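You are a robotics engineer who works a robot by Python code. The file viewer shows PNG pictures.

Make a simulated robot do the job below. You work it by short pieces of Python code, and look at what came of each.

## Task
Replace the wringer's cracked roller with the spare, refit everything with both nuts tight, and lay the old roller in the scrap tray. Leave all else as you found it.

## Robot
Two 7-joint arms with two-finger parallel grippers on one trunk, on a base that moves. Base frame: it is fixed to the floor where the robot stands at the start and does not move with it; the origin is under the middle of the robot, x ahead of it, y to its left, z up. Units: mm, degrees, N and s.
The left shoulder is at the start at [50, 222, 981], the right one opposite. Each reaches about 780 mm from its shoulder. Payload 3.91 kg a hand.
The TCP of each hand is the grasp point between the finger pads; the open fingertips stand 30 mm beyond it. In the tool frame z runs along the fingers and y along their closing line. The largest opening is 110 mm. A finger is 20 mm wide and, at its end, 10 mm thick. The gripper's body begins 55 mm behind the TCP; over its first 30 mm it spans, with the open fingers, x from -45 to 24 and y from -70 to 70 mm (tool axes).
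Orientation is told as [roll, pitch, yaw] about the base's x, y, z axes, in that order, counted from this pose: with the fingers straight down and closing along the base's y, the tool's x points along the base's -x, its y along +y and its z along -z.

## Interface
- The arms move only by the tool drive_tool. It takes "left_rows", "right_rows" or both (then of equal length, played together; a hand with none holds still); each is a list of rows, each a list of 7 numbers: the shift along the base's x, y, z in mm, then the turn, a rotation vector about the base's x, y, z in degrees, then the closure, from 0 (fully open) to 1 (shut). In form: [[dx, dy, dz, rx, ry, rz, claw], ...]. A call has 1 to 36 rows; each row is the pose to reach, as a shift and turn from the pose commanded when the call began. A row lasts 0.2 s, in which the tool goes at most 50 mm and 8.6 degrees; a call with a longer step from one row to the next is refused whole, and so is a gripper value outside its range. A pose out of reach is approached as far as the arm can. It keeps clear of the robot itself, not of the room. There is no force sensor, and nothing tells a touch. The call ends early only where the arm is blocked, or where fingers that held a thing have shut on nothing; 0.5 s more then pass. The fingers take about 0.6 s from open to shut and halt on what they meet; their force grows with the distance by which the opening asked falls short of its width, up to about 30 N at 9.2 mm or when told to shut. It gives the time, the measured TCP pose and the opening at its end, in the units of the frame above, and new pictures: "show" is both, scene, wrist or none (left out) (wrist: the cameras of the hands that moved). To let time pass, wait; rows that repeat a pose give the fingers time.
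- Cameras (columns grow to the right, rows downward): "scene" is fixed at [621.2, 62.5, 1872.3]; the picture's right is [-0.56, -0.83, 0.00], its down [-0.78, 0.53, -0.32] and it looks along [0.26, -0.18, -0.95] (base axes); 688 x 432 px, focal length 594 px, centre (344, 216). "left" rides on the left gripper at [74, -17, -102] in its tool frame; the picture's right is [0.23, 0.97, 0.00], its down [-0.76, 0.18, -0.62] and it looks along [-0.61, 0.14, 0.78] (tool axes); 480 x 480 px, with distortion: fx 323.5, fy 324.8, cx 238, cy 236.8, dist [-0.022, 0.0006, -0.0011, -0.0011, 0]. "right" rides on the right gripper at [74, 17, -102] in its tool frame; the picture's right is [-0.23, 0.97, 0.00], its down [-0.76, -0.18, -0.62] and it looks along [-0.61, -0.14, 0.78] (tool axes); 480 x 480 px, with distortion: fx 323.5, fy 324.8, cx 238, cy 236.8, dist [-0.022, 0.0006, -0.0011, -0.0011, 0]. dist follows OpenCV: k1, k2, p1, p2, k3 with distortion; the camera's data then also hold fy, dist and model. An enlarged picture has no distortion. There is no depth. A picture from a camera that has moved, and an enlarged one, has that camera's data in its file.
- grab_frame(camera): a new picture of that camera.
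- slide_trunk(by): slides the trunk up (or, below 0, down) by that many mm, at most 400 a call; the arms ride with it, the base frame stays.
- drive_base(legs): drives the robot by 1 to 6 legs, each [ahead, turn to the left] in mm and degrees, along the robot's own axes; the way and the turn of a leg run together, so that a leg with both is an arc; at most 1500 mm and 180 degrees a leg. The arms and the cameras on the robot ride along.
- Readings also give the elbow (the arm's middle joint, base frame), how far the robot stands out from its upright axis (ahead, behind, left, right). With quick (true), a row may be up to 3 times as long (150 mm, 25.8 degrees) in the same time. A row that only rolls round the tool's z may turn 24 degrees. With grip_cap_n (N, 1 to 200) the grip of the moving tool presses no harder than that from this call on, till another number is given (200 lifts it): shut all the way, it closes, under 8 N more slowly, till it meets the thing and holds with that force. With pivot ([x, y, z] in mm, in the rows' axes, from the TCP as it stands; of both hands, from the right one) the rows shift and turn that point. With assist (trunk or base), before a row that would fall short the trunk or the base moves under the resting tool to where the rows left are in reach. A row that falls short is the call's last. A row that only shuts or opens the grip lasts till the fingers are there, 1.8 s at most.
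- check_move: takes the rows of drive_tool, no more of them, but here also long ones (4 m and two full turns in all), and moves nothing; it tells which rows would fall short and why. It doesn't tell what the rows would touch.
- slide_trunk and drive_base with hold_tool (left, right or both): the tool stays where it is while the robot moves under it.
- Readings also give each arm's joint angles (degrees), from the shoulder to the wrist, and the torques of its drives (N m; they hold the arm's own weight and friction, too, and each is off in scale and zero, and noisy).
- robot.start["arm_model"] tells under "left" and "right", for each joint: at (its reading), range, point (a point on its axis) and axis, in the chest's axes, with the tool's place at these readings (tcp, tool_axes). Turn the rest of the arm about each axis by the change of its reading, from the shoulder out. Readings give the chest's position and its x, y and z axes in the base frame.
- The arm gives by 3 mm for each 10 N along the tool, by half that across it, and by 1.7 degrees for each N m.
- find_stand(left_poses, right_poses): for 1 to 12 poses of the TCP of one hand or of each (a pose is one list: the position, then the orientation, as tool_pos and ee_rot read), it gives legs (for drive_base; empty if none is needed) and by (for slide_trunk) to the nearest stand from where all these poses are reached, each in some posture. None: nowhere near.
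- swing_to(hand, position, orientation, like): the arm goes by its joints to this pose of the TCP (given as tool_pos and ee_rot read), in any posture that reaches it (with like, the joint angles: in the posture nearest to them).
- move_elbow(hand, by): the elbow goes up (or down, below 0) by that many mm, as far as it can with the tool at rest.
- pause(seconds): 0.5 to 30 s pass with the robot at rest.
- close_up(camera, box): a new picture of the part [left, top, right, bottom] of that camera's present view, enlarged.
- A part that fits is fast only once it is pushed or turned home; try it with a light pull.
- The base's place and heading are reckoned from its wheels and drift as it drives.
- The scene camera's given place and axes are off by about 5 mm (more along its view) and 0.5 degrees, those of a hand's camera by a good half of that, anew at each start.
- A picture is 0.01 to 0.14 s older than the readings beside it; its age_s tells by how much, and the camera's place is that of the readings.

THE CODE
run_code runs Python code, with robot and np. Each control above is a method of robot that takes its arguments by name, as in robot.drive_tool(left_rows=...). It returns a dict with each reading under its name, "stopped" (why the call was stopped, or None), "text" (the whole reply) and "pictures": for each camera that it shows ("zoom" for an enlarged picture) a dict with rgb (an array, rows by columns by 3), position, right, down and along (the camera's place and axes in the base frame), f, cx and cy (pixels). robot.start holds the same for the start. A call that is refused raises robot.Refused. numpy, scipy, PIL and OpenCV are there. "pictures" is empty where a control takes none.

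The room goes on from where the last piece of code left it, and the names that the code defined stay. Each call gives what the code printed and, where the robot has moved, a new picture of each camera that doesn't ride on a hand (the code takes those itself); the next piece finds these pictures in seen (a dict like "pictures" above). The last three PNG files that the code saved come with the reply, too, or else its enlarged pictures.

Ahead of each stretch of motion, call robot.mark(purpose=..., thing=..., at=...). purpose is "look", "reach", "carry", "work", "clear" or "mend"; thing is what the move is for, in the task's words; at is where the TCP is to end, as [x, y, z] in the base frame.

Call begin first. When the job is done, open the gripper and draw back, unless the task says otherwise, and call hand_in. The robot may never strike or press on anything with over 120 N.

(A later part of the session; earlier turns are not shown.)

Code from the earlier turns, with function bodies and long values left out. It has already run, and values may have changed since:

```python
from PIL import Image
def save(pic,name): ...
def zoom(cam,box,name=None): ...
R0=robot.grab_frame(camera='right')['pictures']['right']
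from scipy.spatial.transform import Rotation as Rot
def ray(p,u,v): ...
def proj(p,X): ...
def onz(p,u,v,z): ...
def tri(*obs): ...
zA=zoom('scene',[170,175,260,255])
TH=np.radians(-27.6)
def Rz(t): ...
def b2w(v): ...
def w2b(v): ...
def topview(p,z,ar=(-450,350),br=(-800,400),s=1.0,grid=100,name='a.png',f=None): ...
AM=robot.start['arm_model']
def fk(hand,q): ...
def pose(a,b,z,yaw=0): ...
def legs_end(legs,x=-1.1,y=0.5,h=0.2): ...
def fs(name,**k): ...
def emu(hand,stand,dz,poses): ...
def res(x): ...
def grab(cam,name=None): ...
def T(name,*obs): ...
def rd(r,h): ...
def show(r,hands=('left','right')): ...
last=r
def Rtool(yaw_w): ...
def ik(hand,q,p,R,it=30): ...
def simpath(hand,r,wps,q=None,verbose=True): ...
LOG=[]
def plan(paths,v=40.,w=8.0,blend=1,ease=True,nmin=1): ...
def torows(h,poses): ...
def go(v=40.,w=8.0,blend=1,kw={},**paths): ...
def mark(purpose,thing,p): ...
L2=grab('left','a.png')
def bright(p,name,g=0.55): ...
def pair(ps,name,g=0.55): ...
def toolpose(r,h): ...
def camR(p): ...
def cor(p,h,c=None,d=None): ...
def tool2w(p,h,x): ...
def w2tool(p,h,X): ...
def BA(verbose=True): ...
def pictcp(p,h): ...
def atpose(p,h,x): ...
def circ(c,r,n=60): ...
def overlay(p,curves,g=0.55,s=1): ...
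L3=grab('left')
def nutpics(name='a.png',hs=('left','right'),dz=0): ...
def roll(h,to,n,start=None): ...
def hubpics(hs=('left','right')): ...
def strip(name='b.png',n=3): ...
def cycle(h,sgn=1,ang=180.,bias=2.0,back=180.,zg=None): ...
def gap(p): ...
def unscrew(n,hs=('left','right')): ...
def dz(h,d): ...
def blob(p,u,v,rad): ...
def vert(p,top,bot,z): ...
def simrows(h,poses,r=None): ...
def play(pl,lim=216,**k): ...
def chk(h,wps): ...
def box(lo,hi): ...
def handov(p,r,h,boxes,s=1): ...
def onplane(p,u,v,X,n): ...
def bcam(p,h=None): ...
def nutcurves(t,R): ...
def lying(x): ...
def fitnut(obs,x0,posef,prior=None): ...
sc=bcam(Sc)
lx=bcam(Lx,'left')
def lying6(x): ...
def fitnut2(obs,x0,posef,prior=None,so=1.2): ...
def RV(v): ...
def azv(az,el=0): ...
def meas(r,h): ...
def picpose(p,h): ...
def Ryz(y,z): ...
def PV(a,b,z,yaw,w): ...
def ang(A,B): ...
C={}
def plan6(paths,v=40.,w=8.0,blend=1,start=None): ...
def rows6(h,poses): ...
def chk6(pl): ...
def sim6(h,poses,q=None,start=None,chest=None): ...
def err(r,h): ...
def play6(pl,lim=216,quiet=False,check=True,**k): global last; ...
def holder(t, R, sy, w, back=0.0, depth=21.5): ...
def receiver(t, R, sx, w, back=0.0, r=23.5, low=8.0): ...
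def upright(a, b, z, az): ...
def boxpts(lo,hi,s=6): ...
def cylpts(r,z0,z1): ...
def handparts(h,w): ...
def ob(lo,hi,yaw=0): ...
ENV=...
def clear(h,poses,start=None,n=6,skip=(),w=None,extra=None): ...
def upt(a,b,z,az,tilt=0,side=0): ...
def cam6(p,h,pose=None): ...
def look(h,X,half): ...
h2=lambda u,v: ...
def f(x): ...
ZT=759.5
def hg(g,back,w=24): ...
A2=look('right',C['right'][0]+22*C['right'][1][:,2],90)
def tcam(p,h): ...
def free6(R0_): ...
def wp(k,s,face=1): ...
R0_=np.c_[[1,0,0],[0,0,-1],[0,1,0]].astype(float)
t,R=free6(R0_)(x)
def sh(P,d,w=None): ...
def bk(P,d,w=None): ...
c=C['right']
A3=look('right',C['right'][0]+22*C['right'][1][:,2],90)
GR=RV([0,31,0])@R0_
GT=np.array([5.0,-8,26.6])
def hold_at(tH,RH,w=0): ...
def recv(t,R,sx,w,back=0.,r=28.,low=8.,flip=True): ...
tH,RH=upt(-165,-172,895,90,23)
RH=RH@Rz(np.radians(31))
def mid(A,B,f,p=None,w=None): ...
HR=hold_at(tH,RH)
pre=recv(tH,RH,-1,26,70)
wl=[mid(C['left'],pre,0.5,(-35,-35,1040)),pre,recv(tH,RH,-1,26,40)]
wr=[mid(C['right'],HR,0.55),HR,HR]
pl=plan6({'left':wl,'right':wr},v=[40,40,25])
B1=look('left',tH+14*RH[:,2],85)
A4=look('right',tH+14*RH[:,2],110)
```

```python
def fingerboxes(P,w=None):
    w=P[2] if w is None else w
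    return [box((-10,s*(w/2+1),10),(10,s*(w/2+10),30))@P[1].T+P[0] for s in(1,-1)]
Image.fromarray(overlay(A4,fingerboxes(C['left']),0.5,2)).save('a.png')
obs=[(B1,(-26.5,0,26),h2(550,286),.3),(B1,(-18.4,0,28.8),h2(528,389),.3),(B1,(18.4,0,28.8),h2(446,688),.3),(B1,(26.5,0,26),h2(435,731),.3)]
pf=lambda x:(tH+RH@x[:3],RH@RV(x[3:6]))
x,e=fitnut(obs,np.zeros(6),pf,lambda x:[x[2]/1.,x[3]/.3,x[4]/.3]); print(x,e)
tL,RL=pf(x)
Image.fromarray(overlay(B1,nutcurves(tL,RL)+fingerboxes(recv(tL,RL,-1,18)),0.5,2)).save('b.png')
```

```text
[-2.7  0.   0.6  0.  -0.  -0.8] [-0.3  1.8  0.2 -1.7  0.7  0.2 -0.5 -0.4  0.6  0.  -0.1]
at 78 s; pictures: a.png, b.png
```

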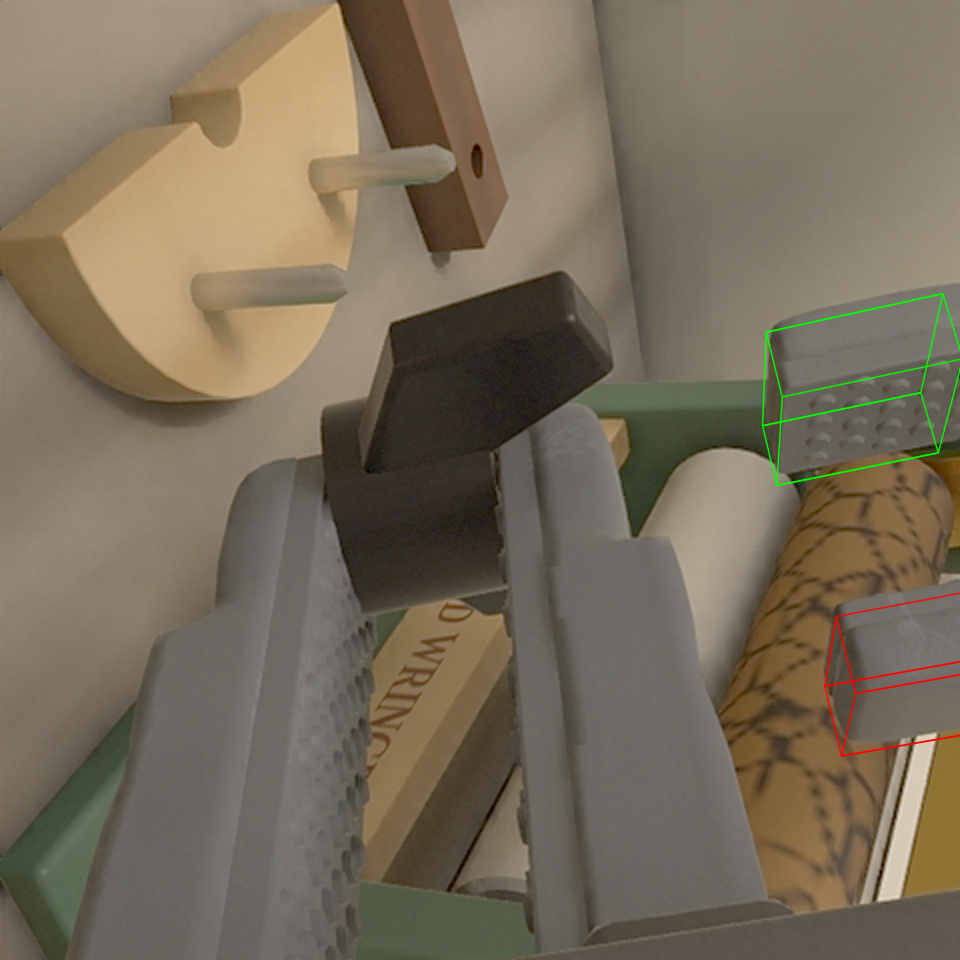

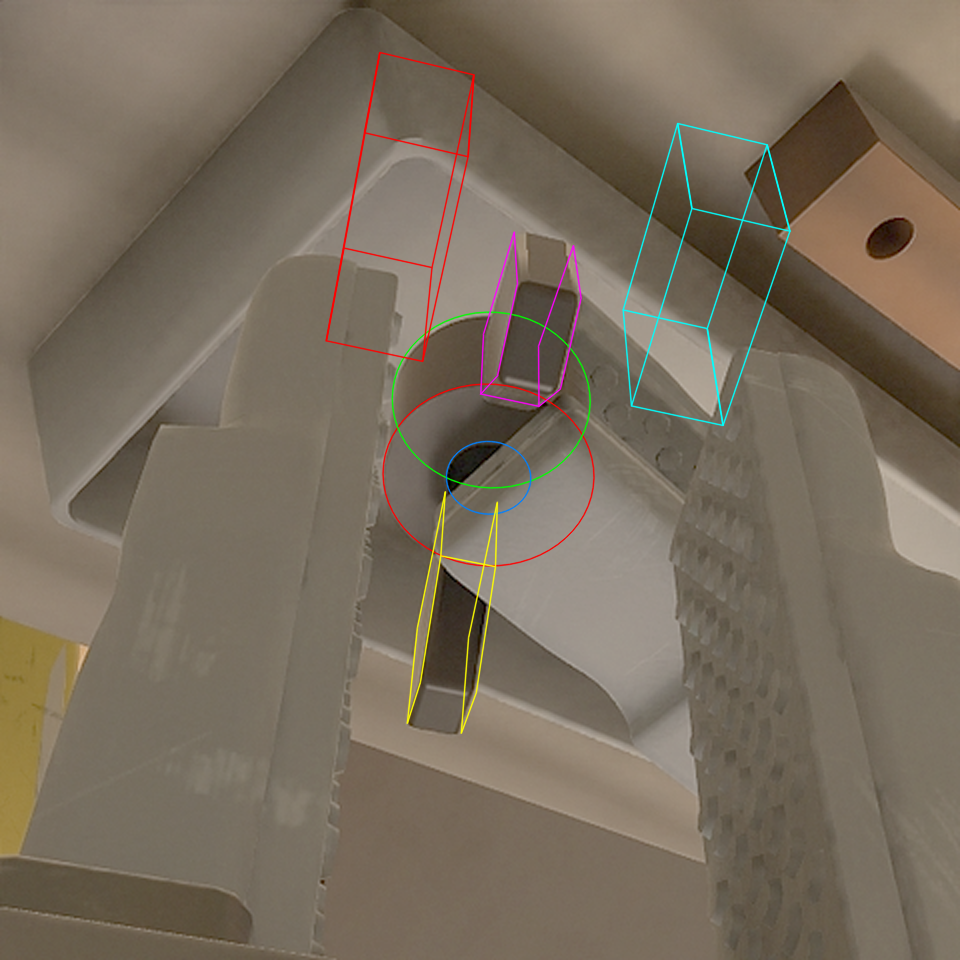

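```python
pl={'left':[recv(tL,RL,-1,20,32,26),recv(tL,RL,-1,20,18,26),recv(tL,RL,-1,20,5,26),recv(tL,RL,-1,20,0,26),recv(tL,RL,-1,0,0,26)]}
r=play6(pl,grip_cap_n=20)
B2=look('left',tL+14*RL[:,2]-10*RL[:,0],85); A5=look('right',tH+14*RH[:,2],110)
Image.fromarray(np.hstack([overlay(B2,nutcurves(tL,RL),0.5),overlay(A5,nutcurves(tH,RH),0.5)])).save('a.png')
```

```text
left t 79.6 cmd [-140.2 -143.6  924.9] err [-1.1  0.1 -0.2  0.1 -0.4  0.1] width 5.0 elbow [-253.5  182.2 1187.6]
    q [94.8, 37.2, -110.0, 109.5, -82.5, 51.2, 95.7] tau [14.4, -0.32, 4.25, -0.65, 0.11, -0.46, 0.01]
at 80 s; pictures: scene, a.png
```

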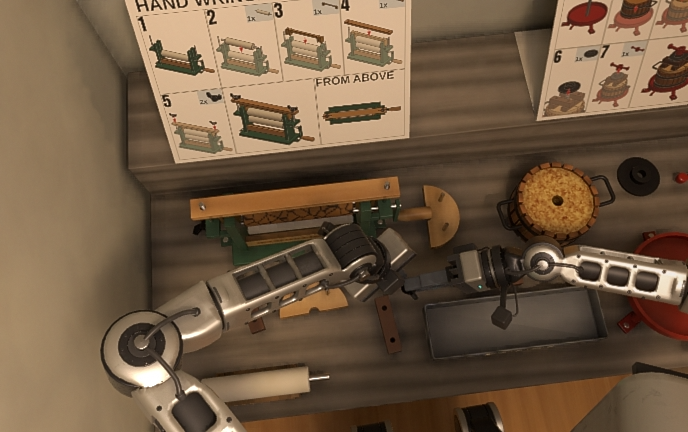

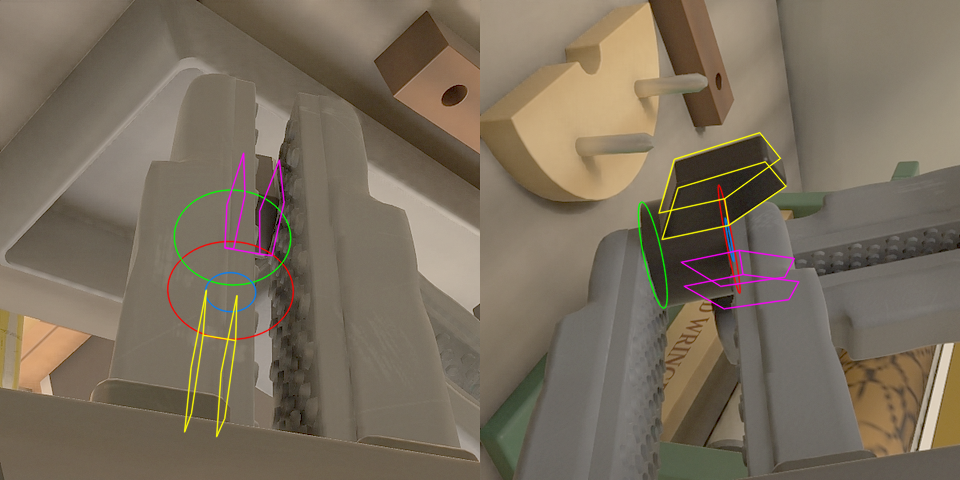

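```python
c=C['right']
r=play6({'right':[bk(c,0,27),bk(c,8,27),bk(c,28,27),bk(c,45,27)]})
A6=look('right',tH+14*RH[:,2],70)
Image.fromarray(overlay(A6,nutcurves(tH,RH)+fingerboxes(C['left'],5),0.5,2)).save('a.png'); print(r['left_width'])
```

```text
right t 81.1 cmd [-160.  -234.8  930.3] err [-2.  -1.4 -0.9 -0.  -0.   0. ] width 27.0 elbow [-304.8 -650.  1063.7]
    q [56.8, 52.2, -83.1, 111.5, -55.0, 29.1, -159.3] tau [8.06, 1.6, 5.62, 1.94, 0.5, -0.28, -0.1]
5.0
at 81 s; pictures: scene, a.png
```

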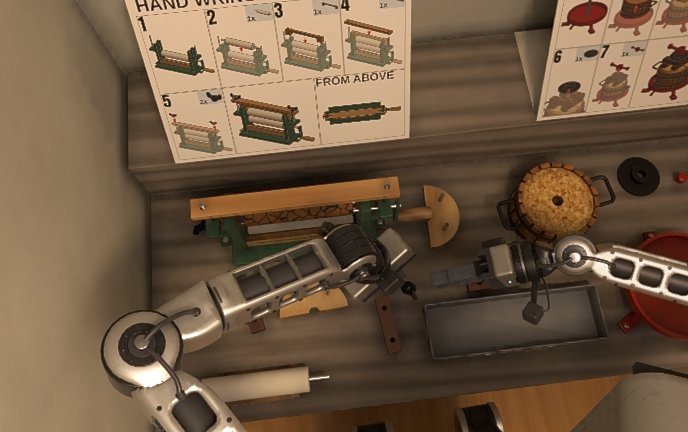

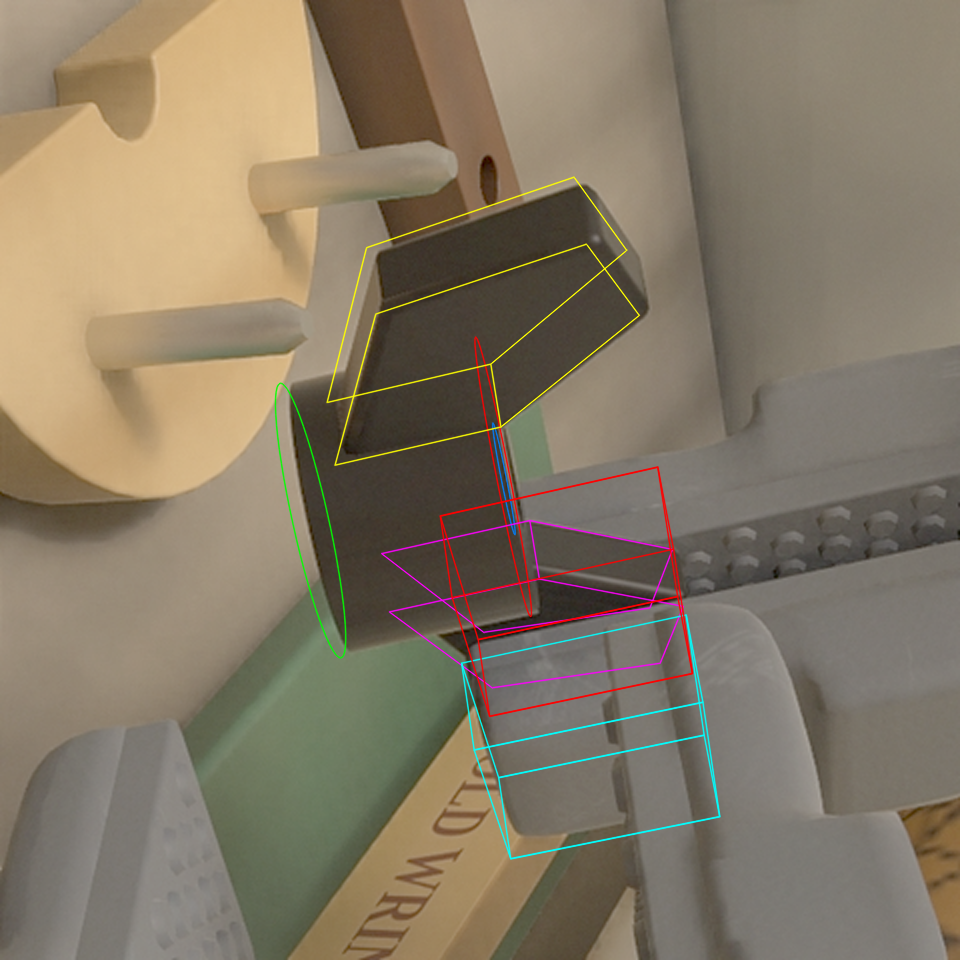

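```python
def stand(a,b,z,az):
    # upright nut, its -x wing pointing to azimuth az
    return np.array([a,b,z],float),Rz(np.radians(az+180))
tS,RS=stand(-136,-253,ZT,62)
RW=(np.array([-150,-420,1000.]),RV([23,0,0])@Rtool(0),27.)
print(RW[1][:,2])
setp=recv(tS,RS,-1,0,0,26)
wl=[mid(C['left'],bk(setp,60),0.25,(-138,-150,925)),bk(setp,60),bk(setp,7)]
wr=[mid(C['right'],RW,0.5,(-158,-345,975)),RW,RW]
pl=plan6({'left':wl,'right':wr},v=[40,35,18]); print(len(pl['left']))
clear('left',pl['left'],w=6); clear('right',pl['right'])
mark('mend','the fallen wing nut',setp[0])
r=play6(pl)
A7=look('right',tS+[0,0,14],45); print(proj(cam6(R0,'right'),tS))
Image.fromarray(overlay(A7,nutcurves(tS+[0,0,7],RS)+[circ(tS,11)],0.5,2)).save('a.png')
```

```text
[ 0.   0.4 -0.9]
12
left clearances [(15.0, 'finger+1', 'bench'), (30.6, 'finger-1', 'tray'), (40.2, 'finger+1', 'discR'), (51.5, 'camera', 'postR'), (53.6, 'camera', 'brR'), (53.8, 'finger+1', 'blockM')]
right clearances [(55.6, 'housing', 'basket'), (69.0, 'housing', 'bhandle'), (97.7, 'finger-1', 'tray'), (112.4, 'wrist', 'screw'), (121.4, 'housing', 'blockM'), (129.8, 'housing', 'pegsR')]
left t 83.8 cmd [-123.8 -230.   804.5] err [-0.8  2.8 -1.1  0.1  0.   0. ] width 5.0 elbow [-199.6    8.6 1141.9]
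    q [85.7, 1.5, -120.0, 79.6, -88.9, 59.6, 139.0] tau [17.1, -0.82, 3.68, -0.91, -0.06, -0.19, 0.04]
right t 83.8 cmd [-150. -420. 1000.] err [ 0.6 -0.7  1.  -0.1  0.  -0.1] width 27.0 elbow [-352.1 -703.  1173.9]
    q [90.1, 69.6, -89.1, 118.0, -74.6, 73.4, -131.6] tau [7.24, -0.39, 5.46, -0.4, 0.3, -0.34, -0.08]
[294.8  68.6]
at 84 s; pictures: scene, a.png
```

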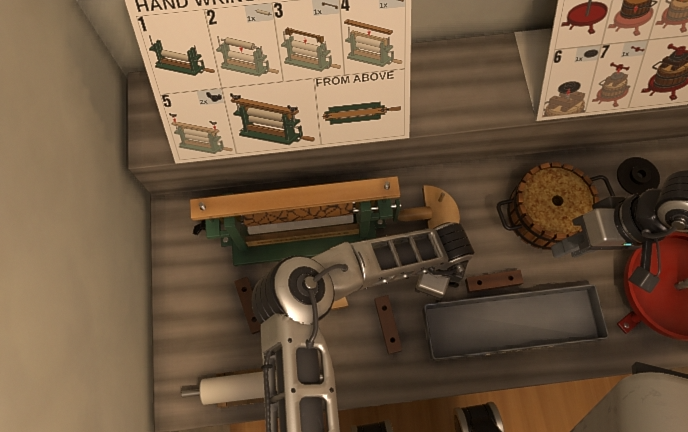

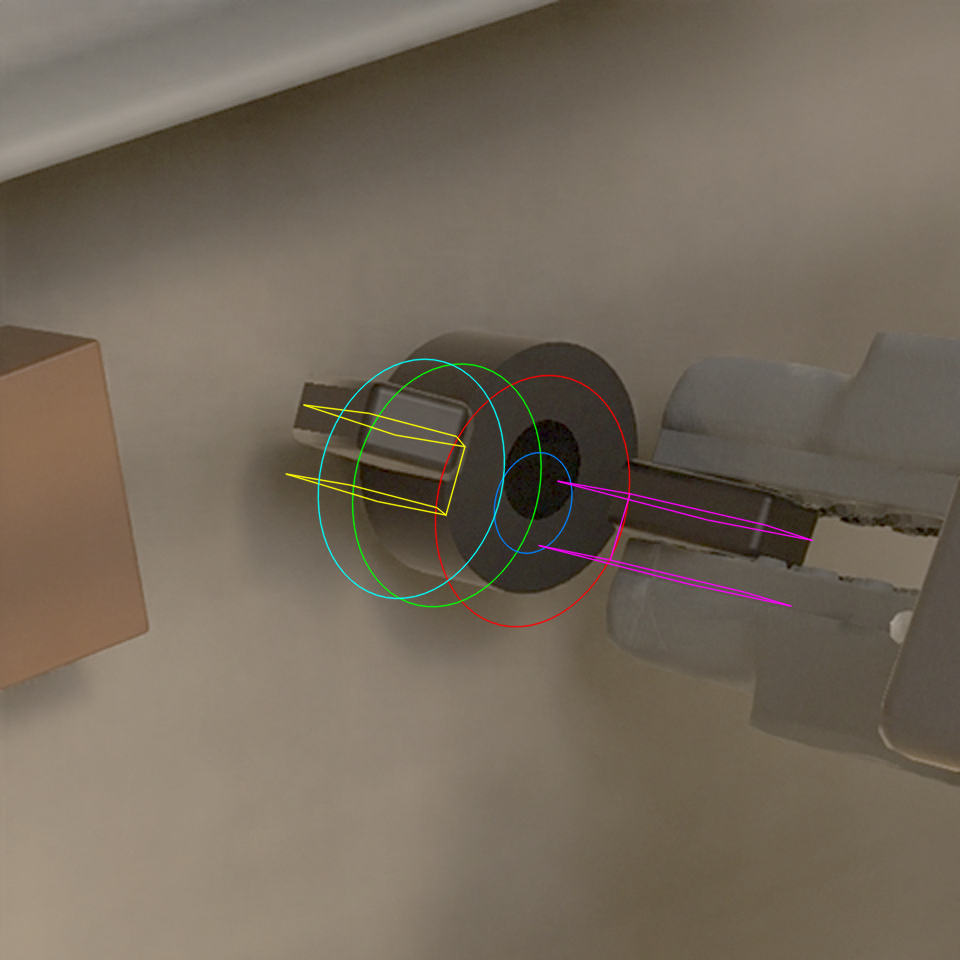

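```python
UP=(np.array([-150,-110,880.]),RV([0,-15,0])@Rtool(205),26.)
pl={'left':[bk(setp,3),bk(setp,0.3),bk(setp,0.3,18)]}
pl['left']+=plan6({'left':[bk(setp,45,18),UP]},v=[22,40],start={'left':pl['left'][-1]})['left']
clear('left',pl['left'])
r=play6(pl)
A8=look('right',tS+[0,0,14],45)
Image.fromarray(overlay(A8,nutcurves(tS,RS),0.5,1)).save('a.png')
Se=zoom('scene',[180,205,230,240]); pair([Se],'b.png',0.5)
```

```text
left clearances [(8.3, 'finger+1', 'bench'), (25.3, 'finger-1', 'tray'), (32.5, 'finger+1', 'discR'), (49.8, 'housing', 'pegsR'), (50.5, 'finger-1', 'blockK'), (51.0, 'camera', 'brR')]
left t 86.9 cmd [-150. -110.  880.] err [ 0.8  0.5  0.8  0.1 -0.1  0. ] width 24.1 elbow [-229.8  129.6 1218.5]
    q [102.9, 25.2, -126.6, 117.5, -111.7, 58.0, 122.4] tau [13.77, -0.76, 3.52, -1.25, -0.12, 0.11, 0.04]
at 87 s; pictures: scene, a.png, b.png
```

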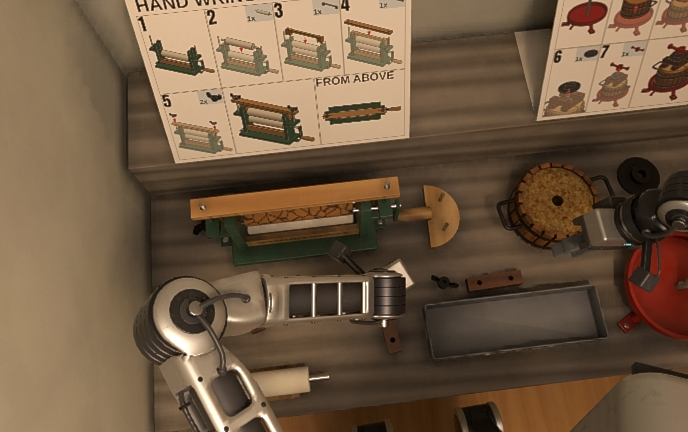

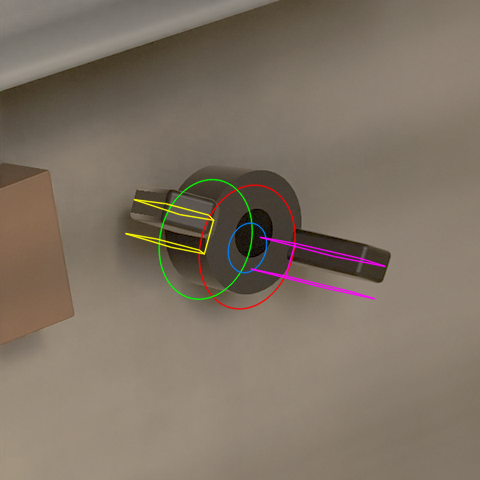

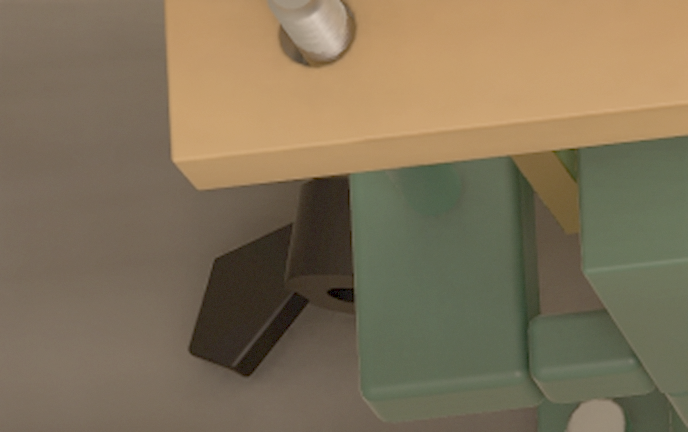

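```python
NUTR_SPOT=(tS.copy(),RS.copy())
def swivel(h,q,dz,P):
    Cc=np.array(last['chest position']); Rc=Rz(np.radians(-25.75)); q=np.array(q,float); z0=fk(h,q)[2][3][2]; mx=-1e9; rg=np.array(AM[h]['range']); pz=z0
    for _ in range(400):
        t,Rt,pts,axs=fk(h,q); J=np.vstack([np.cross(axs,(t-pts)/1000).T,axs.T]); n=np.linalg.svd(J)[2][-1]
        d=fk(h,q+n*0.5)[2][3][2]-pts[3][2]
        if abs(d)<0.05: break
        q2=q+n*np.sign(d)*np.sign(dz)*1.5
        if (q2<rg[:,0]).any() or (q2>rg[:,1]).any(): break
        q,_=ik(h,q2,Rc.T@(b2w(P[0])-Cc),Rc.T@Rz(TH)@P[1]); el=fk(h,q)[2][3]; mx=max(mx,w2b(Rc@el+Cc)[1])
        if abs(el[2]-z0)>=abs(dz): break
    return q,w2b(Rc@fk(h,q)[2][3]+Cc),mx
def dragpose(a,b,z,az,pitch,w=16):
    zt=azv(az,-(90-pitch)); R=Ryz(azv(az-90),zt); return (np.array([a,b,z],float)-R@np.array([-10,0,30.]),R,float(w))
ENV['lug']=ob((-13,140,757),(13,165,766)); ENV['nutR']=ob((-150,-280,757),(-122,-226,790))
for pitch in (48,55):
    wl=[dragpose(-105,100,850,0,pitch-10),dragpose(-70,195,805,-3,pitch),dragpose(10,190,792,-10,pitch),dragpose(58,182,788,-10,pitch),dragpose(66,180.5,766,-10,pitch),dragpose(0,190,766,-6,pitch),dragpose(-75,190,766,2,pitch)]
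    print(pitch); clear('left',wl,n=8)
    for dz in (-250,-300,-350):
        q,el,mx=swivel('left',last['left_joint angles'],dz,C['left']); els,qs,e=sim6('left',wl,q=q)
        print(dz,q,el,round(mx),'| max b',els[:,1].max().round(),'min z',els[:,2].min().round(),'q6 min',qs[:,5].min().round(),'q2 min',qs[:,1].min().round(),'q7',qs[:,6].min().round(),qs[:,6].max().round(),qs[-1],els[-1],round(e,4))
```

```text
48
left clearances [(-7.8, 'housing', 'brL'), (-5.6, 'housing', 'rollers'), (4.4, 'housing', 'postL'), (4.5, 'housing', 'studL'), (5.0, 'finger+1', 'lug'), (6.5, 'finger+1', 'bench'), (12.1, 'camera', 'topbar'), (22.1, 'finger+1', 'base')]
-250 [  40.2   27.3  -57.   117.6 -142.5  105.3   88.3] [-316.5  136.4  969.5] 171 | max b 296.0 min z 976.0 q6 min 17.0 q2 min 32.0 q7 1.0 85.0 [   6.1   66.6  -37.7  100.8 -164.    29.2   58. ] [-475.8  278.  1043. ] 0.0091
-300 [  26.8   16.5  -41.3  117.6 -157.5  113.8   72.7] [-355.    85.3  919. ] 171 | max b 277.0 min z 923.0 q6 min 28.0 q2 min 21.0 q7 -11.0 69.0 [  -4.7   57.1  -18.9  100.8 -155.9   33.    37.7] [-499.5  255.2 1002. ] 0.0
-350 [  24.8   14.2  -38.9  117.6 -160.6  114.9   69.6] [-362.    74.   912.1] 171 | max b 269.0 min z 915.0 q6 min 30.0 q2 min 19.0 q7 -13.0 66.0 [  -6.5   53.7  -14.4  100.8 -153.9   34.5   31.8] [-505.4  245.7  988.9] 0.0
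55
left clearances [(-7.8, 'housing', 'brL'), (-3.9, 'housing', 'rollers'), (5.0, 'finger+1', 'lug'), (6.1, 'housing', 'postL'), (6.5, 'finger+1', 'bench'), (16.0, 'camera', 'topbar'), (17.5, 'housing', 'studL'), (21.3, 'housing', 'blockH')]
-250 [  40.2   27.3  -57.   117.6 -142.5  105.3   88.3] [-316.5  136.4  969.5] 171 | max b 295.0 min z 976.0 q6 min 5.0 q2 min 32.0 q7 12.0 85.0 [ -11.3   50.8  -11.5  100.4 -164.    26.2   37. ] [-522.2  236.2  978.7] 0.0385
-300 [  26.8   16.5  -41.3  117.6 -157.5  113.8   72.7] [-355.    85.3  919. ] 171 | max b 280.0 min z 923.0 q6 min 7.0 q2 min 21.0 q7 5.0 69.0 [ -11.3   50.8  -11.5  100.4 -164.    26.2   37. ] [-522.2  236.2  978.7] 0.0006
-350 [  24.8   14.2  -38.9  117.6 -160.6  114.9   69.6] [-362.    74.   912.1] 171 | max b 273.0 min z 915.0 q6 min 11.0 q2 min 19.0 q7 -4.0 66.0 [ -11.3   50.7  -11.5  100.4 -164.    26.2   37. ] [-522.2  236.2  978.7] 0.0004
at 87 s; pictures: none, as the robot has not moved
```

```python
def trial(P1,dz1,way,dz2,rest,tr=0,verbose=True):
    global last
    keep=last; last=dict(last); cp=np.array(last['chest position']); 
    try:
        q=np.array(last['left_joint angles']); out=[]
        if tr:
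            for f in np.linspace(0,1,5)[1:]:
                last['chest position']=cp+[0,0,tr*f]; q=sim6('left',[C['left']],q=q)[1][-1]
        cur=C['left']
        if P1 is not None:
            els,qs,e=sim6('left',[P1],q=q); q=qs[-1]; cur=P1; out.append(('P1',els[:,1].max().round()))
        q,el,mx=swivel('left',q,dz1,cur); out.append(('sw',round(mx),el.round(),q.round()))
        els,qs,e=sim6('left',way,q=q,start=cur); q=qs[-1]; out.append(('way',els[:,1].max().round(),els[-1].round(),round(e,4)))
        if dz2: q,el,mx=swivel('left',q,dz2,way[-1]); out.append(('sw2',el.round()))
        els,qs,e=sim6('left',rest,q=q,start=way[-1]); out.append(('rest',els[:,1].max().round(),els[-1].round(),qs[-1].round(),'q5min',qs[:,4].min().round(),round(e,4)))
        print(*[' '.join(map(str,o)) for o in out],sep=' | ')
    finally: last=keep
way=[dragpose(-140,120,850,0,35),dragpose(-85,195,810,-6,48),dragpose(0,192,790,-10,52)]
rest=[dragpose(58,184,786,-11,52),dragpose(66,181,766,-11,52),dragpose(0,190,766,-8,48),dragpose(-75,190,766,0,25)]
clear('left',way+rest,n=8)
for tr in (0,65):
    print('trunk',tr)
    trial(None,-330,way,0,rest,tr)
    trial(None,-330,way,-60,rest,tr)
    for az in (0,-25,-45):
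        trial(dragpose(-100,-60+az*2,880,az,40),-400,way,0,rest,tr)
```

```text
left clearances [(-6.6, 'housing', 'brL'), (-3.1, 'housing', 'rollers'), (5.2, 'finger+1', 'lug'), (5.8, 'finger-1', 'bench'), (6.9, 'housing', 'postL'), (14.4, 'housing', 'studL'), (16.8, 'camera', 'topbar'), (22.2, 'wrist', 'wall')]
trunk 0
sw 171 [-362.   74.  912.] [  25.   14.  -39.  118. -161.  115.   70.] | way 273.0 [-444.  248. 1000.] 0.0 | rest 254.0 [-437.  254. 1012.] [  17.   57.  -29.   93. -130.   60.   19.] q5min -131.0 0.0
sw 171 [-362.   74.  912.] [  25.   14.  -39.  118. -161.  115.   70.] | way 273.0 [-444.  248. 1000.] 0.0 | sw2 [-452.  192.  939.] | rest 201.0 [-446.  201.  947.] [   9.   40.   -6.   93. -141.   73.    5.] q5min -141.0 0.0
P1 160.0 | sw 219 [-361.  185.  972.] [  33.   38.  -53.  127. -164.   90.   60.] | way 301.0 [-421.  274. 1055.] 0.0 | rest 279.0 [-413.  279. 1075.] [  40.   67.  -65.   93. -123.   48.   30.] q5min -132.0 0.0
P1 168.0 | sw 221 [-420.   74.  889.] [  12.   14.  -24.  125. -164.   89.    7.] | way 168.0 [-447.  164.  920.] 0.0 | rest 172.0 [-444.  172.  926.] [   9.   33.    1.   93. -147.   77.   -1.] q5min -147.0 0.0
P1 158.0 | sw 213 [-419.   -1.  882.] [  11.   -1.  -14.  120. -159.   95.  -23.] | way 95.0 [-422.   95.  895.] 0.0 | rest 97.0 [-422.   96.  895.] [  12.   15.   18.   93. -161.   85.  -18.] q5min -161.0 0.0
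trunk 65
sw 165 [-388.   87.  969.] [  20.   17.  -42.  111. -164.  102.   70.] | way 274.0 [-408.  251. 1086.] 0.0 | rest 256.0 [-412.  256. 1092.] [  29.   58.  -56.   83. -128.   43.   25.] q5min -130.0 0.0
sw 165 [-388.   87.  969.] [  20.   17.  -42.  111. -164.  102.   70.] | way 274.0 [-408.  251. 1086.] 0.0 | sw2 [-438.  212. 1025.] | rest 223.0 [-438.  223. 1036.] [  13.   47.  -26.   83. -136.   55.   12.] q5min -136.0 0.0
P1 143.0 | sw 211 [-316.  211. 1111.] [  56.   45.  -91.  120. -164.   74.   85.] | way 296.0 [-396.  256. 1103.] 0.0478 | rest 266.0 [-384.  266. 1134.] [  50.   62.  -86.   83. -124.   34.   36.] q5min -144.0 0.0
P1 160.0 | sw 213 [-437.  114.  962.] [   9.   22.  -32.  118. -164.   73.   14.] | way 226.0 [-439.  211. 1024.] 0.0 | rest 222.0 [-438.  222. 1034.] [  13.   47.  -25.   83. -136.   55.   11.] q5min -136.0 0.0
P1 151.0 | sw 204 [-452.    6.  940.] [   5.    0.  -15.  113. -159.   82.  -28.] | way 106.0 [-428.  106.  962.] 0.0 | rest 106.0 [-434.  104.  959.] [   9.   17.   13.   83. -158.   72.  -17.] q5min -158.0 0.0
at 87 s; pictures: none, as the robot has not moved
```

```python
print('stub end',onplane(lx,205,284,[1.5,0,0],[1,0,0]),'upper',onplane(lx,213,331,[1.5,0,0],[1,0,0]))
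za=bcam(zA); print('bracket thickness',vert(za,(299,331),(303,345),889), vert(sc,(366,393),(384,419),889))
print('topbar thickness',vert(sc,(174,158),(197,189),960))
print('wall',onz(bcam(L3,'left'),81,20,ZT),onz(bcam(L3,'left'),89,190,ZT),onz(bcam(L2,'left'),160,174,ZT),onz(bcam(L2,'left'),420,226,ZT))
print('riser',onz(bcam(L2,'left'),128,20,ZT),onz(bcam(L2,'left'),125,150,ZT))
```

```text
stub end [  1.5 129.9 862.1] upper [  1.5 130.4 899.1]
bracket thickness (array([-29.7, 162.2, 889. ]), np.float64(12.258582181503108)) (array([-29.2, 162.1, 889. ]), np.float64(12.470576220495081))
topbar thickness (array([-17. , 171.1, 960. ]), np.float64(12.889803615044073))
wall [ 18.2 295.2 759.5] [-158.8  300.3  759.5] [ 67.7 301.5 759.5] [-322.   302.   759.5]
riser [112.9 136.  759.5] [113.5 277.4 759.5]
at 87 s; pictures: none, as the robot has not moved
```

```python
ENV['rollers']=ob((-24,-106,838),(24,106,947)); ENV['stubs']=ob((-14,-131,853),(15,131,947)); ENV['brL']=ob((-31,125,876),(33,163.5,890)); ENV['wall']=ob((-2000,300,0),(500,400,2500)); ENV['postL']=ob((-31,106,771),(33,125,932))
for pitch in (58,62,66):
  for az in (-12,-16):
    s=np.tan(np.radians(10))
    way=[dragpose(-130,150,830,-15,pitch-6),dragpose(-70,198,795,az+6,pitch),dragpose(0,192,787,az,pitch)]
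    rest=[dragpose(48,184,786,az,pitch),dragpose(66,180.5,771,az,pitch),dragpose(0,191,770,az,pitch),dragpose(-75,192,768,0,pitch-15)]
    print(pitch,az,end=' '); clear('left',way[1:]+rest,start=way[0],n=7)
```

```text
58 -12 left clearances [(4.0, 'housing', 'brL'), (6.0, 'housing', 'stubs'), (7.4, 'finger+1', 'lug'), (8.5, 'finger+1', 'bench'), (10.0, 'housing', 'postL'), (16.7, 'wrist', 'wall'), (21.5, 'camera', 'topbar')]
58 -16 left clearances [(4.3, 'wrist', 'wall'), (5.4, 'housing', 'brL'), (7.6, 'finger+1', 'lug'), (8.5, 'finger+1', 'bench'), (10.3, 'housing', 'stubs'), (14.6, 'housing', 'postL'), (23.7, 'finger+1', 'base')]
62 -12 left clearances [(7.4, 'finger+1', 'lug'), (7.9, 'housing', 'stubs'), (8.5, 'finger+1', 'bench'), (11.1, 'housing', 'postL'), (11.5, 'housing', 'brL'), (15.0, 'wrist', 'wall'), (18.6, 'housing', 'blockH')]
62 -16 left clearances [(2.1, 'wrist', 'wall'), (7.6, 'finger+1', 'lug'), (8.5, 'finger+1', 'bench'), (12.6, 'housing', 'brL'), (13.2, 'housing', 'stubs'), (16.0, 'housing', 'postL'), (22.5, 'housing', 'blockH')]
66 -12 left clearances [(7.4, 'finger+1', 'lug'), (8.5, 'finger+1', 'bench'), (12.0, 'housing', 'postL'), (12.4, 'housing', 'stubs'), (13.5, 'wrist', 'wall'), (14.5, 'housing', 'blockH'), (18.6, 'housing', 'brL')]
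66 -16 left clearances [(0.1, 'wrist', 'wall'), (7.6, 'finger+1', 'lug'), (8.5, 'finger+1', 'bench'), (17.2, 'housing', 'stubs'), (17.3, 'housing', 'postL'), (19.0, 'housing', 'blockH'), (19.8, 'housing', 'brL')]
at 87 s; pictures: none, as the robot has not moved
```

```python
pitch,az=65,-12.5
way=[dragpose(-115,60,865,-20,55),dragpose(-90,185,825,-8,62),dragpose(-40,197,795,-10,pitch),dragpose(-5,194,790,az,pitch)]
rest=[dragpose(46,184,786,az,pitch),dragpose(64,181,771,az,pitch),dragpose(0,191,770,az,pitch),dragpose(-75,192,768,0,pitch-20)]
P1=dragpose(-110,-125,885,-33,42)
trial(P1,-400,way,0,rest); trial(P1,-290,way,0,rest)
clear('left',[P1]+way+rest,n=8)
mark('mend','the other fallen wing nut',rest[1][0])
r=play6(plan6({'left':[P1]}))
q,el,mx=swivel('left',last['left_joint angles'],-400,C['left']); print(q,el,mx)
```

```text
P1 174.0 | sw 226 [-443.   23.  877.] [   7.    3.  -17.  127. -164.   91.  -10.] | way 125.0 [-462.  125.  898.] 0.0 | rest 123.0 [-497.  109.  889.] [  -3.   18.   18.  100. -148.   59.  -18.] q5min -148.0 0.0
P1 174.0 | sw 226 [-383.  168.  945.] [  25.   34.  -42.  127. -150.   76.   23.] | way 277.0 [-447.  267. 1030.] 0.0 | rest 270.0 [-485.  270. 1026.] [   1.   63.  -26.  100. -150.   33.   38.] q5min -150.0 0.0
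left clearances [(7.5, 'finger+1', 'lug'), (8.5, 'finger-1', 'bench'), (10.2, 'wrist', 'wall'), (12.9, 'housing', 'postL'), (12.9, 'housing', 'stubs'), (16.1, 'housing', 'blockH'), (17.8, 'housing', 'brL'), (23.4, 'housing', 'base')]
left t 89.4 cmd [-120.6 -118.1  914. ] err [ 0.4  0.2 -0.2 -0.1 -0.   0. ] width 15.3 elbow [-277.4  207.4 1176.2]
    q [93.8, 43.7, -120.7, 126.5, -150.8, 46.3, 77.3] tau [13.65, -0.76, 3.7, 0.21, -0.53, -0.41, -0.03]
[   6.6    3.5  -16.9  126.5 -163.8   90.4  -10.2] [-443.9   24.4  879.1] 226.003246331298
at 89 s; pictures: scene
```

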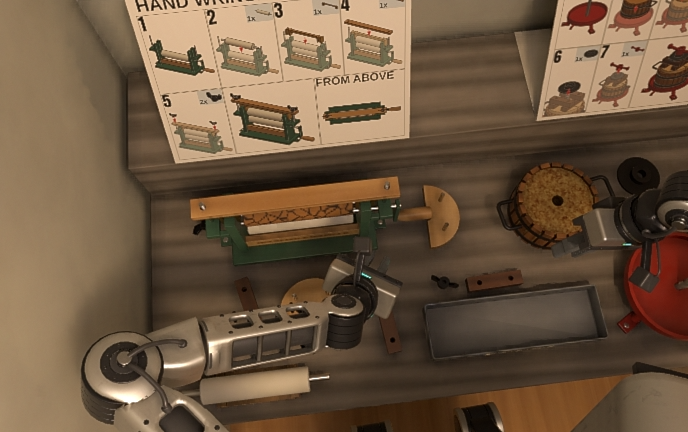

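```python
print(last['stands out'], w2b([*last['robot x, y, heading'][:2],0]))
for _,r_ in LOG[:3]+[(0,last)]:
    x,y,hd=r_['robot x, y, heading']; e=Rz(-np.radians(hd))@(np.array(r_['left_elbow'])-[x,y,0]); print(e,r_['stands out'][2]-e[1])
E=zoom('scene',[40,300,200,432]); el=np.array(last['left_elbow'])
Image.fromarray(overlay(E,[circ(el,50),circ(el,66),[b2w([a,301,el[2]]) for a in(-380,-180)]],0.7)).save('a.png')
# replay the last move with different joint weights
def ikw(hand,q,p,R,wf,it=30):
    q=np.array(q,float); rg=np.array(AM[hand]['range'])
    for _ in range(it):
        t,Rt,pts,axs=fk(hand,q)
        e=np.r_[(p-t)/1000,Rot.from_matrix(R@Rt.T).as_rotvec()]
        if np.linalg.norm(e)<1e-5: break
        J=np.vstack([np.cross(axs,(t-pts)/1000).T,axs.T]); W=np.diag(wf(q,rg))
        q=np.clip(q+np.degrees(W@J.T@np.linalg.solve(J@W@J.T+1e-5*np.eye(6),e)),rg[:,0],rg[:,1])
    return q,np.linalg.norm(e)
qs0=np.array([102.9, 25.2, -126.6, 117.5, -111.7, 58.0, 122.4])
els,qs,e=sim6('left',[P1],q=qs0,start=UP); print(qs[::2],els[-1])
```

```text
[454.0, 293.0, 485.0, 557.0] [-541.  -214.2    0. ]
[ 267.4  415.1 1242.6] 66.93047958660395
[ 275.8  403.9 1239.1] 72.07505632969713
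[ 275.5  409.1 1237.4] 68.88357541397687
[ 276.1  413.6 1176.2] 71.37325138302793
[[ 103.2   25.3 -127.4  118.6 -115.1   57.2  120.9]
 [ 104.4   25.9 -128.9  121.  -121.9   55.5  117.7]
 [ 105.4   27.  -130.6  123.  -129.    53.6  114.1]
 [ 106.2   28.3 -132.3  124.7 -136.3   51.2  110.3]
 [ 106.9   30.  -134.1  125.8 -143.7   48.3  106.1]
 [ 107.5   32.  -135.9  126.5 -151.1   44.6  101.7]
 [ 108.1   34.1 -137.5  126.5 -158.3   40.2   97.2]] [-255.6  173.4 1237.1]
at 89 s; pictures: a.png
```

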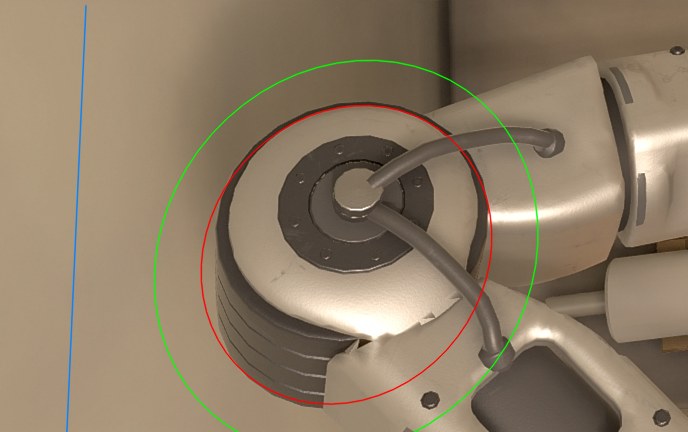

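```python
r=robot.move_elbow(hand='left',by=-292); last=r
print(r['text'][-300:]); print(r['left_joint angles'],w2b(r['left_elbow']),err(r,'left'))
way=[dragpose(-105,40,868,-30,52),dragpose(-80,150,835,-17,60),dragpose(-40,195,797,-11,pitch),dragpose(-5,194,790,az,pitch)]
els,qs,e=sim6('left',way+rest); print(np.c_[els,qs])
clear('left',way+rest,n=8)
```

```text
35, -0.08]
right_elbow: [311.9, -523.1, 1171.2]
trunk travel left (down, up): [-413.0, 70.0]
robot x, y, heading: [368.6, -2.8, -25.9]
stands out: [454.0, 293.0, 334.0, 557.0]
chest position: [370.4, -3.5, 1172.7]
chest axes: [[0.9008, -0.4342, 0.0], [0.4342, 0.9008, -0.0001], [0.0001, 0.0001, 1.0]]
[9.3, 11.4, -21.3, 126.6, -159.7, 87.9, -2.4] [-431.8   63.7  884.1] [ 0.1 -0.3 -0.4  0.1  0.1  0.1]
[[-446.2   78.5  886.8    6.6   14.2  -17.5  127.5 -156.4   84.7   -4.4]
 [-459.7   93.5  888.8    4.    17.   -13.3  128.  -152.5   81.5   -6.6]
 [-473.1  107.5  891.9    1.3   19.6   -9.   128.  -148.4   78.1   -9.1]
 [-486.   120.1  895.8   -1.3   22.    -4.7  127.4 -144.    74.7  -11.9]
 [-498.2  131.5  900.5   -3.8   24.2   -0.4  126.4 -139.3   71.4  -15. ]
 [-509.3  141.5  905.5   -6.2   26.1    3.7  124.8 -134.5   68.2  -18.4]
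 [-519.   150.2  910.6   -8.3   27.8    7.6  122.7 -129.5   65.2  -22.3]
 [-526.5  149.8  911.2   -9.9   27.6   10.3  120.3 -127.9   61.8  -24.7]
 [-532.   149.1  911.5  -11.1   27.3   12.7  117.5 -126.2   58.4  -27.3]
 [-535.5  148.2  911.5  -11.8   27.    14.8  114.5 -124.3   55.2  -29.8]
 [-537.2  147.5  911.4  -12.1   26.7   16.7  111.2 -122.1   52.1  -32.5]
 [-537.1  146.9  911.   -12.    26.5   18.3  107.7 -119.8   49.2  -35.4]
 [-527.9  143.9  908.2  -10.    25.8   17.9  102.3 -117.9   45.6  -39.2]
 [-517.1  141.3  905.9   -7.6   25.2   17.5   96.5 -115.4   42.1  -43.6]
 [-504.7  139.   904.1   -5.    24.7   17.1   90.4 -112.    38.8  -48.7]
 [-486.5  140.6  904.9   -1.1   25.    15.2   86.1 -111.1   38.8  -50.7]
 [-467.8  141.5  906.7    2.8   25.2   13.5   81.5 -109.9   38.9  -53. ]
 [-451.1  139.3  907.9    6.4   24.7   11.9   78.1 -110.8   38.4  -53.4]
 [-434.1  136.7  910.1   10.    24.1   10.4   74.4 -111.4   37.9  -54.1]
 [-416.8  133.6  913.3   13.7   23.5    9.    70.4 -111.7   37.4  -55.2]
 [-395.   127.1  917.9   18.3   22.     7.7   62.4 -108.8   35.7  -61.4]
 [-417.4  130.8  911.8   13.5   22.9    9.1   67.8 -108.7   36.2  -59.6]
 [-439.1  133.8  907.6    8.8   23.5   10.6   72.6 -108.1   36.6  -58.6]
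 [-460.4  136.2  905.     4.3   24.1   12.3   76.9 -107.1   37.   -58.1]
 [-474.7  140.6  905.6    1.3   25.2   11.5   82.7 -117.4   37.5  -44.7]
 [-485.2  139.7  904.5   -0.9   25.    12.    87.8 -127.1   40.6  -33.7]
 [-493.   135.9  902.5   -2.6   24.2   13.1   92.3 -135.2   45.2  -25.3]
 [-498.8  131.6  900.5   -3.8   23.3   13.9   96.3 -141.8   50.4  -18.8]
 [-503.2  128.   899.    -4.7   22.5   14.5   99.8 -147.1   55.9  -13.5]]
left clearances [(7.5, 'finger+1', 'lug'), (8.5, 'finger-1', 'bench'), (10.2, 'wrist', 'wall'), (12.9, 'housing', 'postL'), (12.9, 'housing', 'stubs'), (16.1, 'housing', 'blockH'), (17.8, 'housing', 'brL'), (23.4, 'housing', 'base')]
at 92 s; pictures: scene
```

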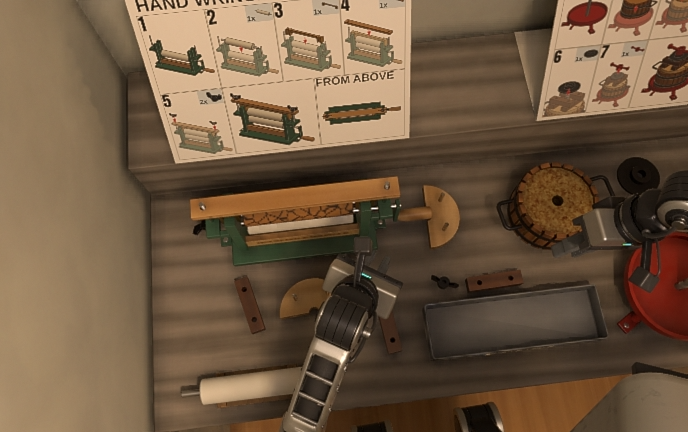

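```python
way=[dragpose(-105,40,868,-30,52),dragpose(-80,150,835,-16,60),dragpose(-40,195,797,-10,pitch),dragpose(-5,192,790,-12,pitch)]
r=play6(plan6({'left':way[:1]},blend=0.6))
assert w2b(r['left_elbow'])[1]<175
r=play6(plan6({'left':way[1:]},v=[40,30,20],blend=0.7))
tN2,RN2=lying([42,184.5,770.5,170,17])
D1=look('left',tN2+10*RN2[:,2],80); Df=cam6(grab('left'),'left')
Image.fromarray(overlay(D1,nutcurves(tN2,RN2),0.5,2)).save('a.png')
def envbox(n): c,hs,Rb=ENV[n]; return box(-hs,hs)@Rb.T+c
Image.fromarray(overlay(Df,[envbox(n) for n in('postL','brL','base','lug','stubs')],0.6,2)).save('b.png')
```

```text
left t 94.0 cmd [-120.1   48.7  894.3] err [-0.6  0.7 -0.  -0.   0.1 -0.2] width 15.3 elbow [-519.5  153.   908.2]
    q [-8.1, 28.2, 7.9, 122.9, -129.0, 65.8, -22.1] tau [6.65, 2.83, 1.84, 4.91, 0.17, -0.95, 0.04]
left t 96.2 cmd [-27.5 196.8 811.7] err [-0.   0.7  0.9  0.  -0.1 -0. ] width 15.3 elbow [-467.   137.7  903.3]
    q [2.6, 24.6, 14.1, 82.7, -111.7, 39.1, -51.6] tau [9.53, 4.28, 1.5, 5.3, 0.5, -0.97, -0.02]
at 96 s; pictures: scene, a.png, b.png
```

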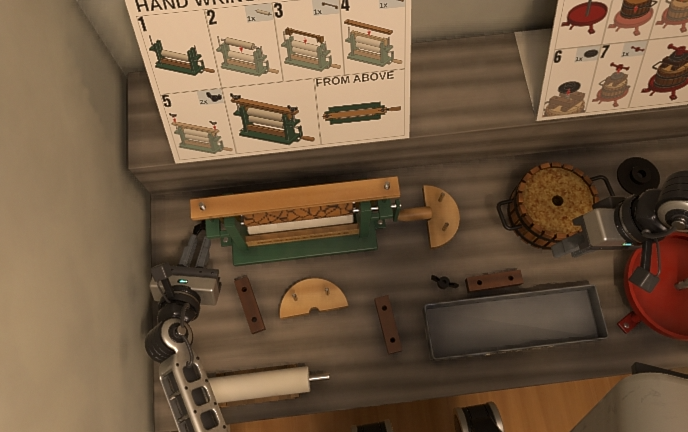

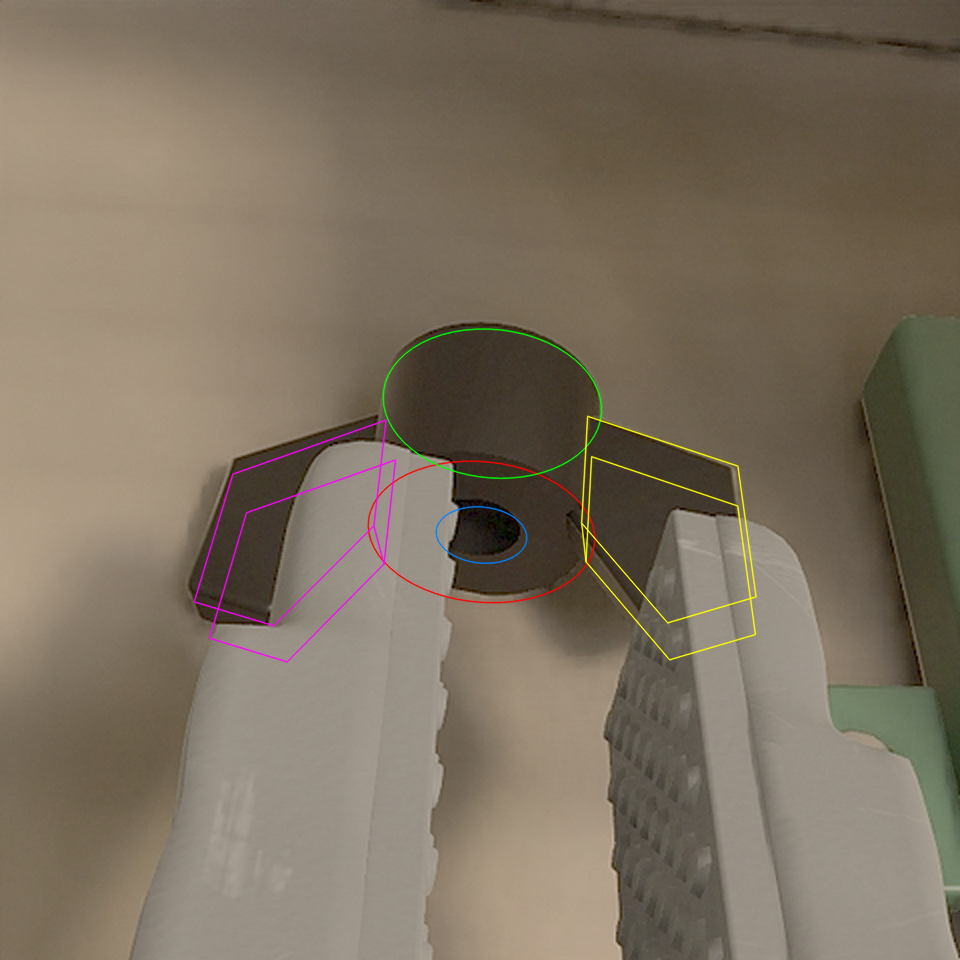

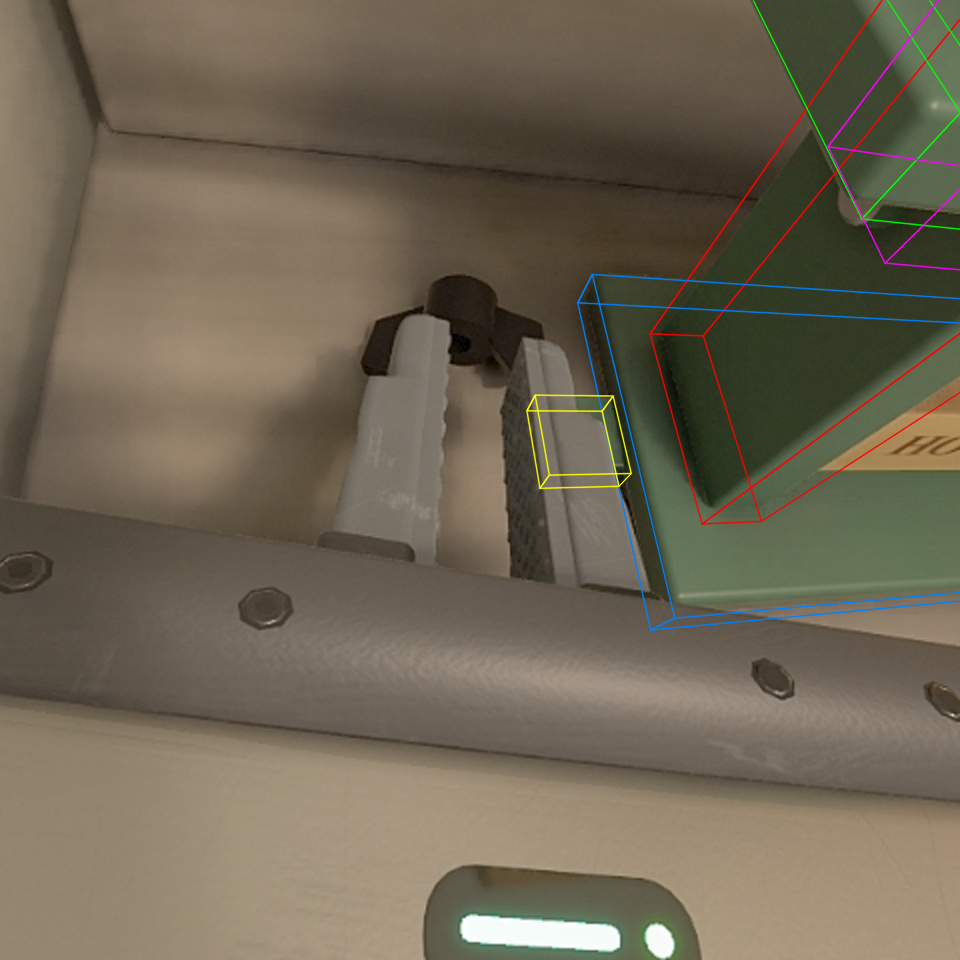

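```python
hook=[dragpose(48,184,786,-12,pitch),dragpose(65,181,772,-12,pitch),dragpose(58,182.2,770.5,-12,pitch),dragpose(10,190,770.5,-11,pitch)]
pl=plan6({'left':hook},v=[20,12,10,16],blend=0.5); clear('left',pl['left'],n=7); print(len(pl['left']))
r=play6(pl)
D2=look('left',C['left'][0]+C['left'][1]@[-20,0,5],110)
Sf=zoom('scene',[160,200,250,290])
Image.fromarray(np.hstack([overlay(D2,[],0.5)[:432],overlay(Sf,[],0.6)])).save('a.png')
```

```text
left clearances [(7.7, 'finger+1', 'lug'), (11.0, 'finger+1', 'bench'), (11.2, 'housing', 'stubs'), (13.0, 'housing', 'postL'), (14.5, 'wrist', 'wall'), (14.9, 'housing', 'blockH'), (18.4, 'housing', 'brL')]
10
left t 98.5 cmd [-12.5 194.4 792.2] err [ 1.4 -0.7  1.4  0.1 -0.5 -0.2] width 15.4 elbow [-451.4  128.7  902.2]
    q [6.2, 22.9, 12.3, 76.0, -109.7, 36.3, -56.7] tau [7.89, 3.83, 0.91, 3.73, 0.24, -0.18, -0.02]
at 99 s; pictures: scene, a.png
```

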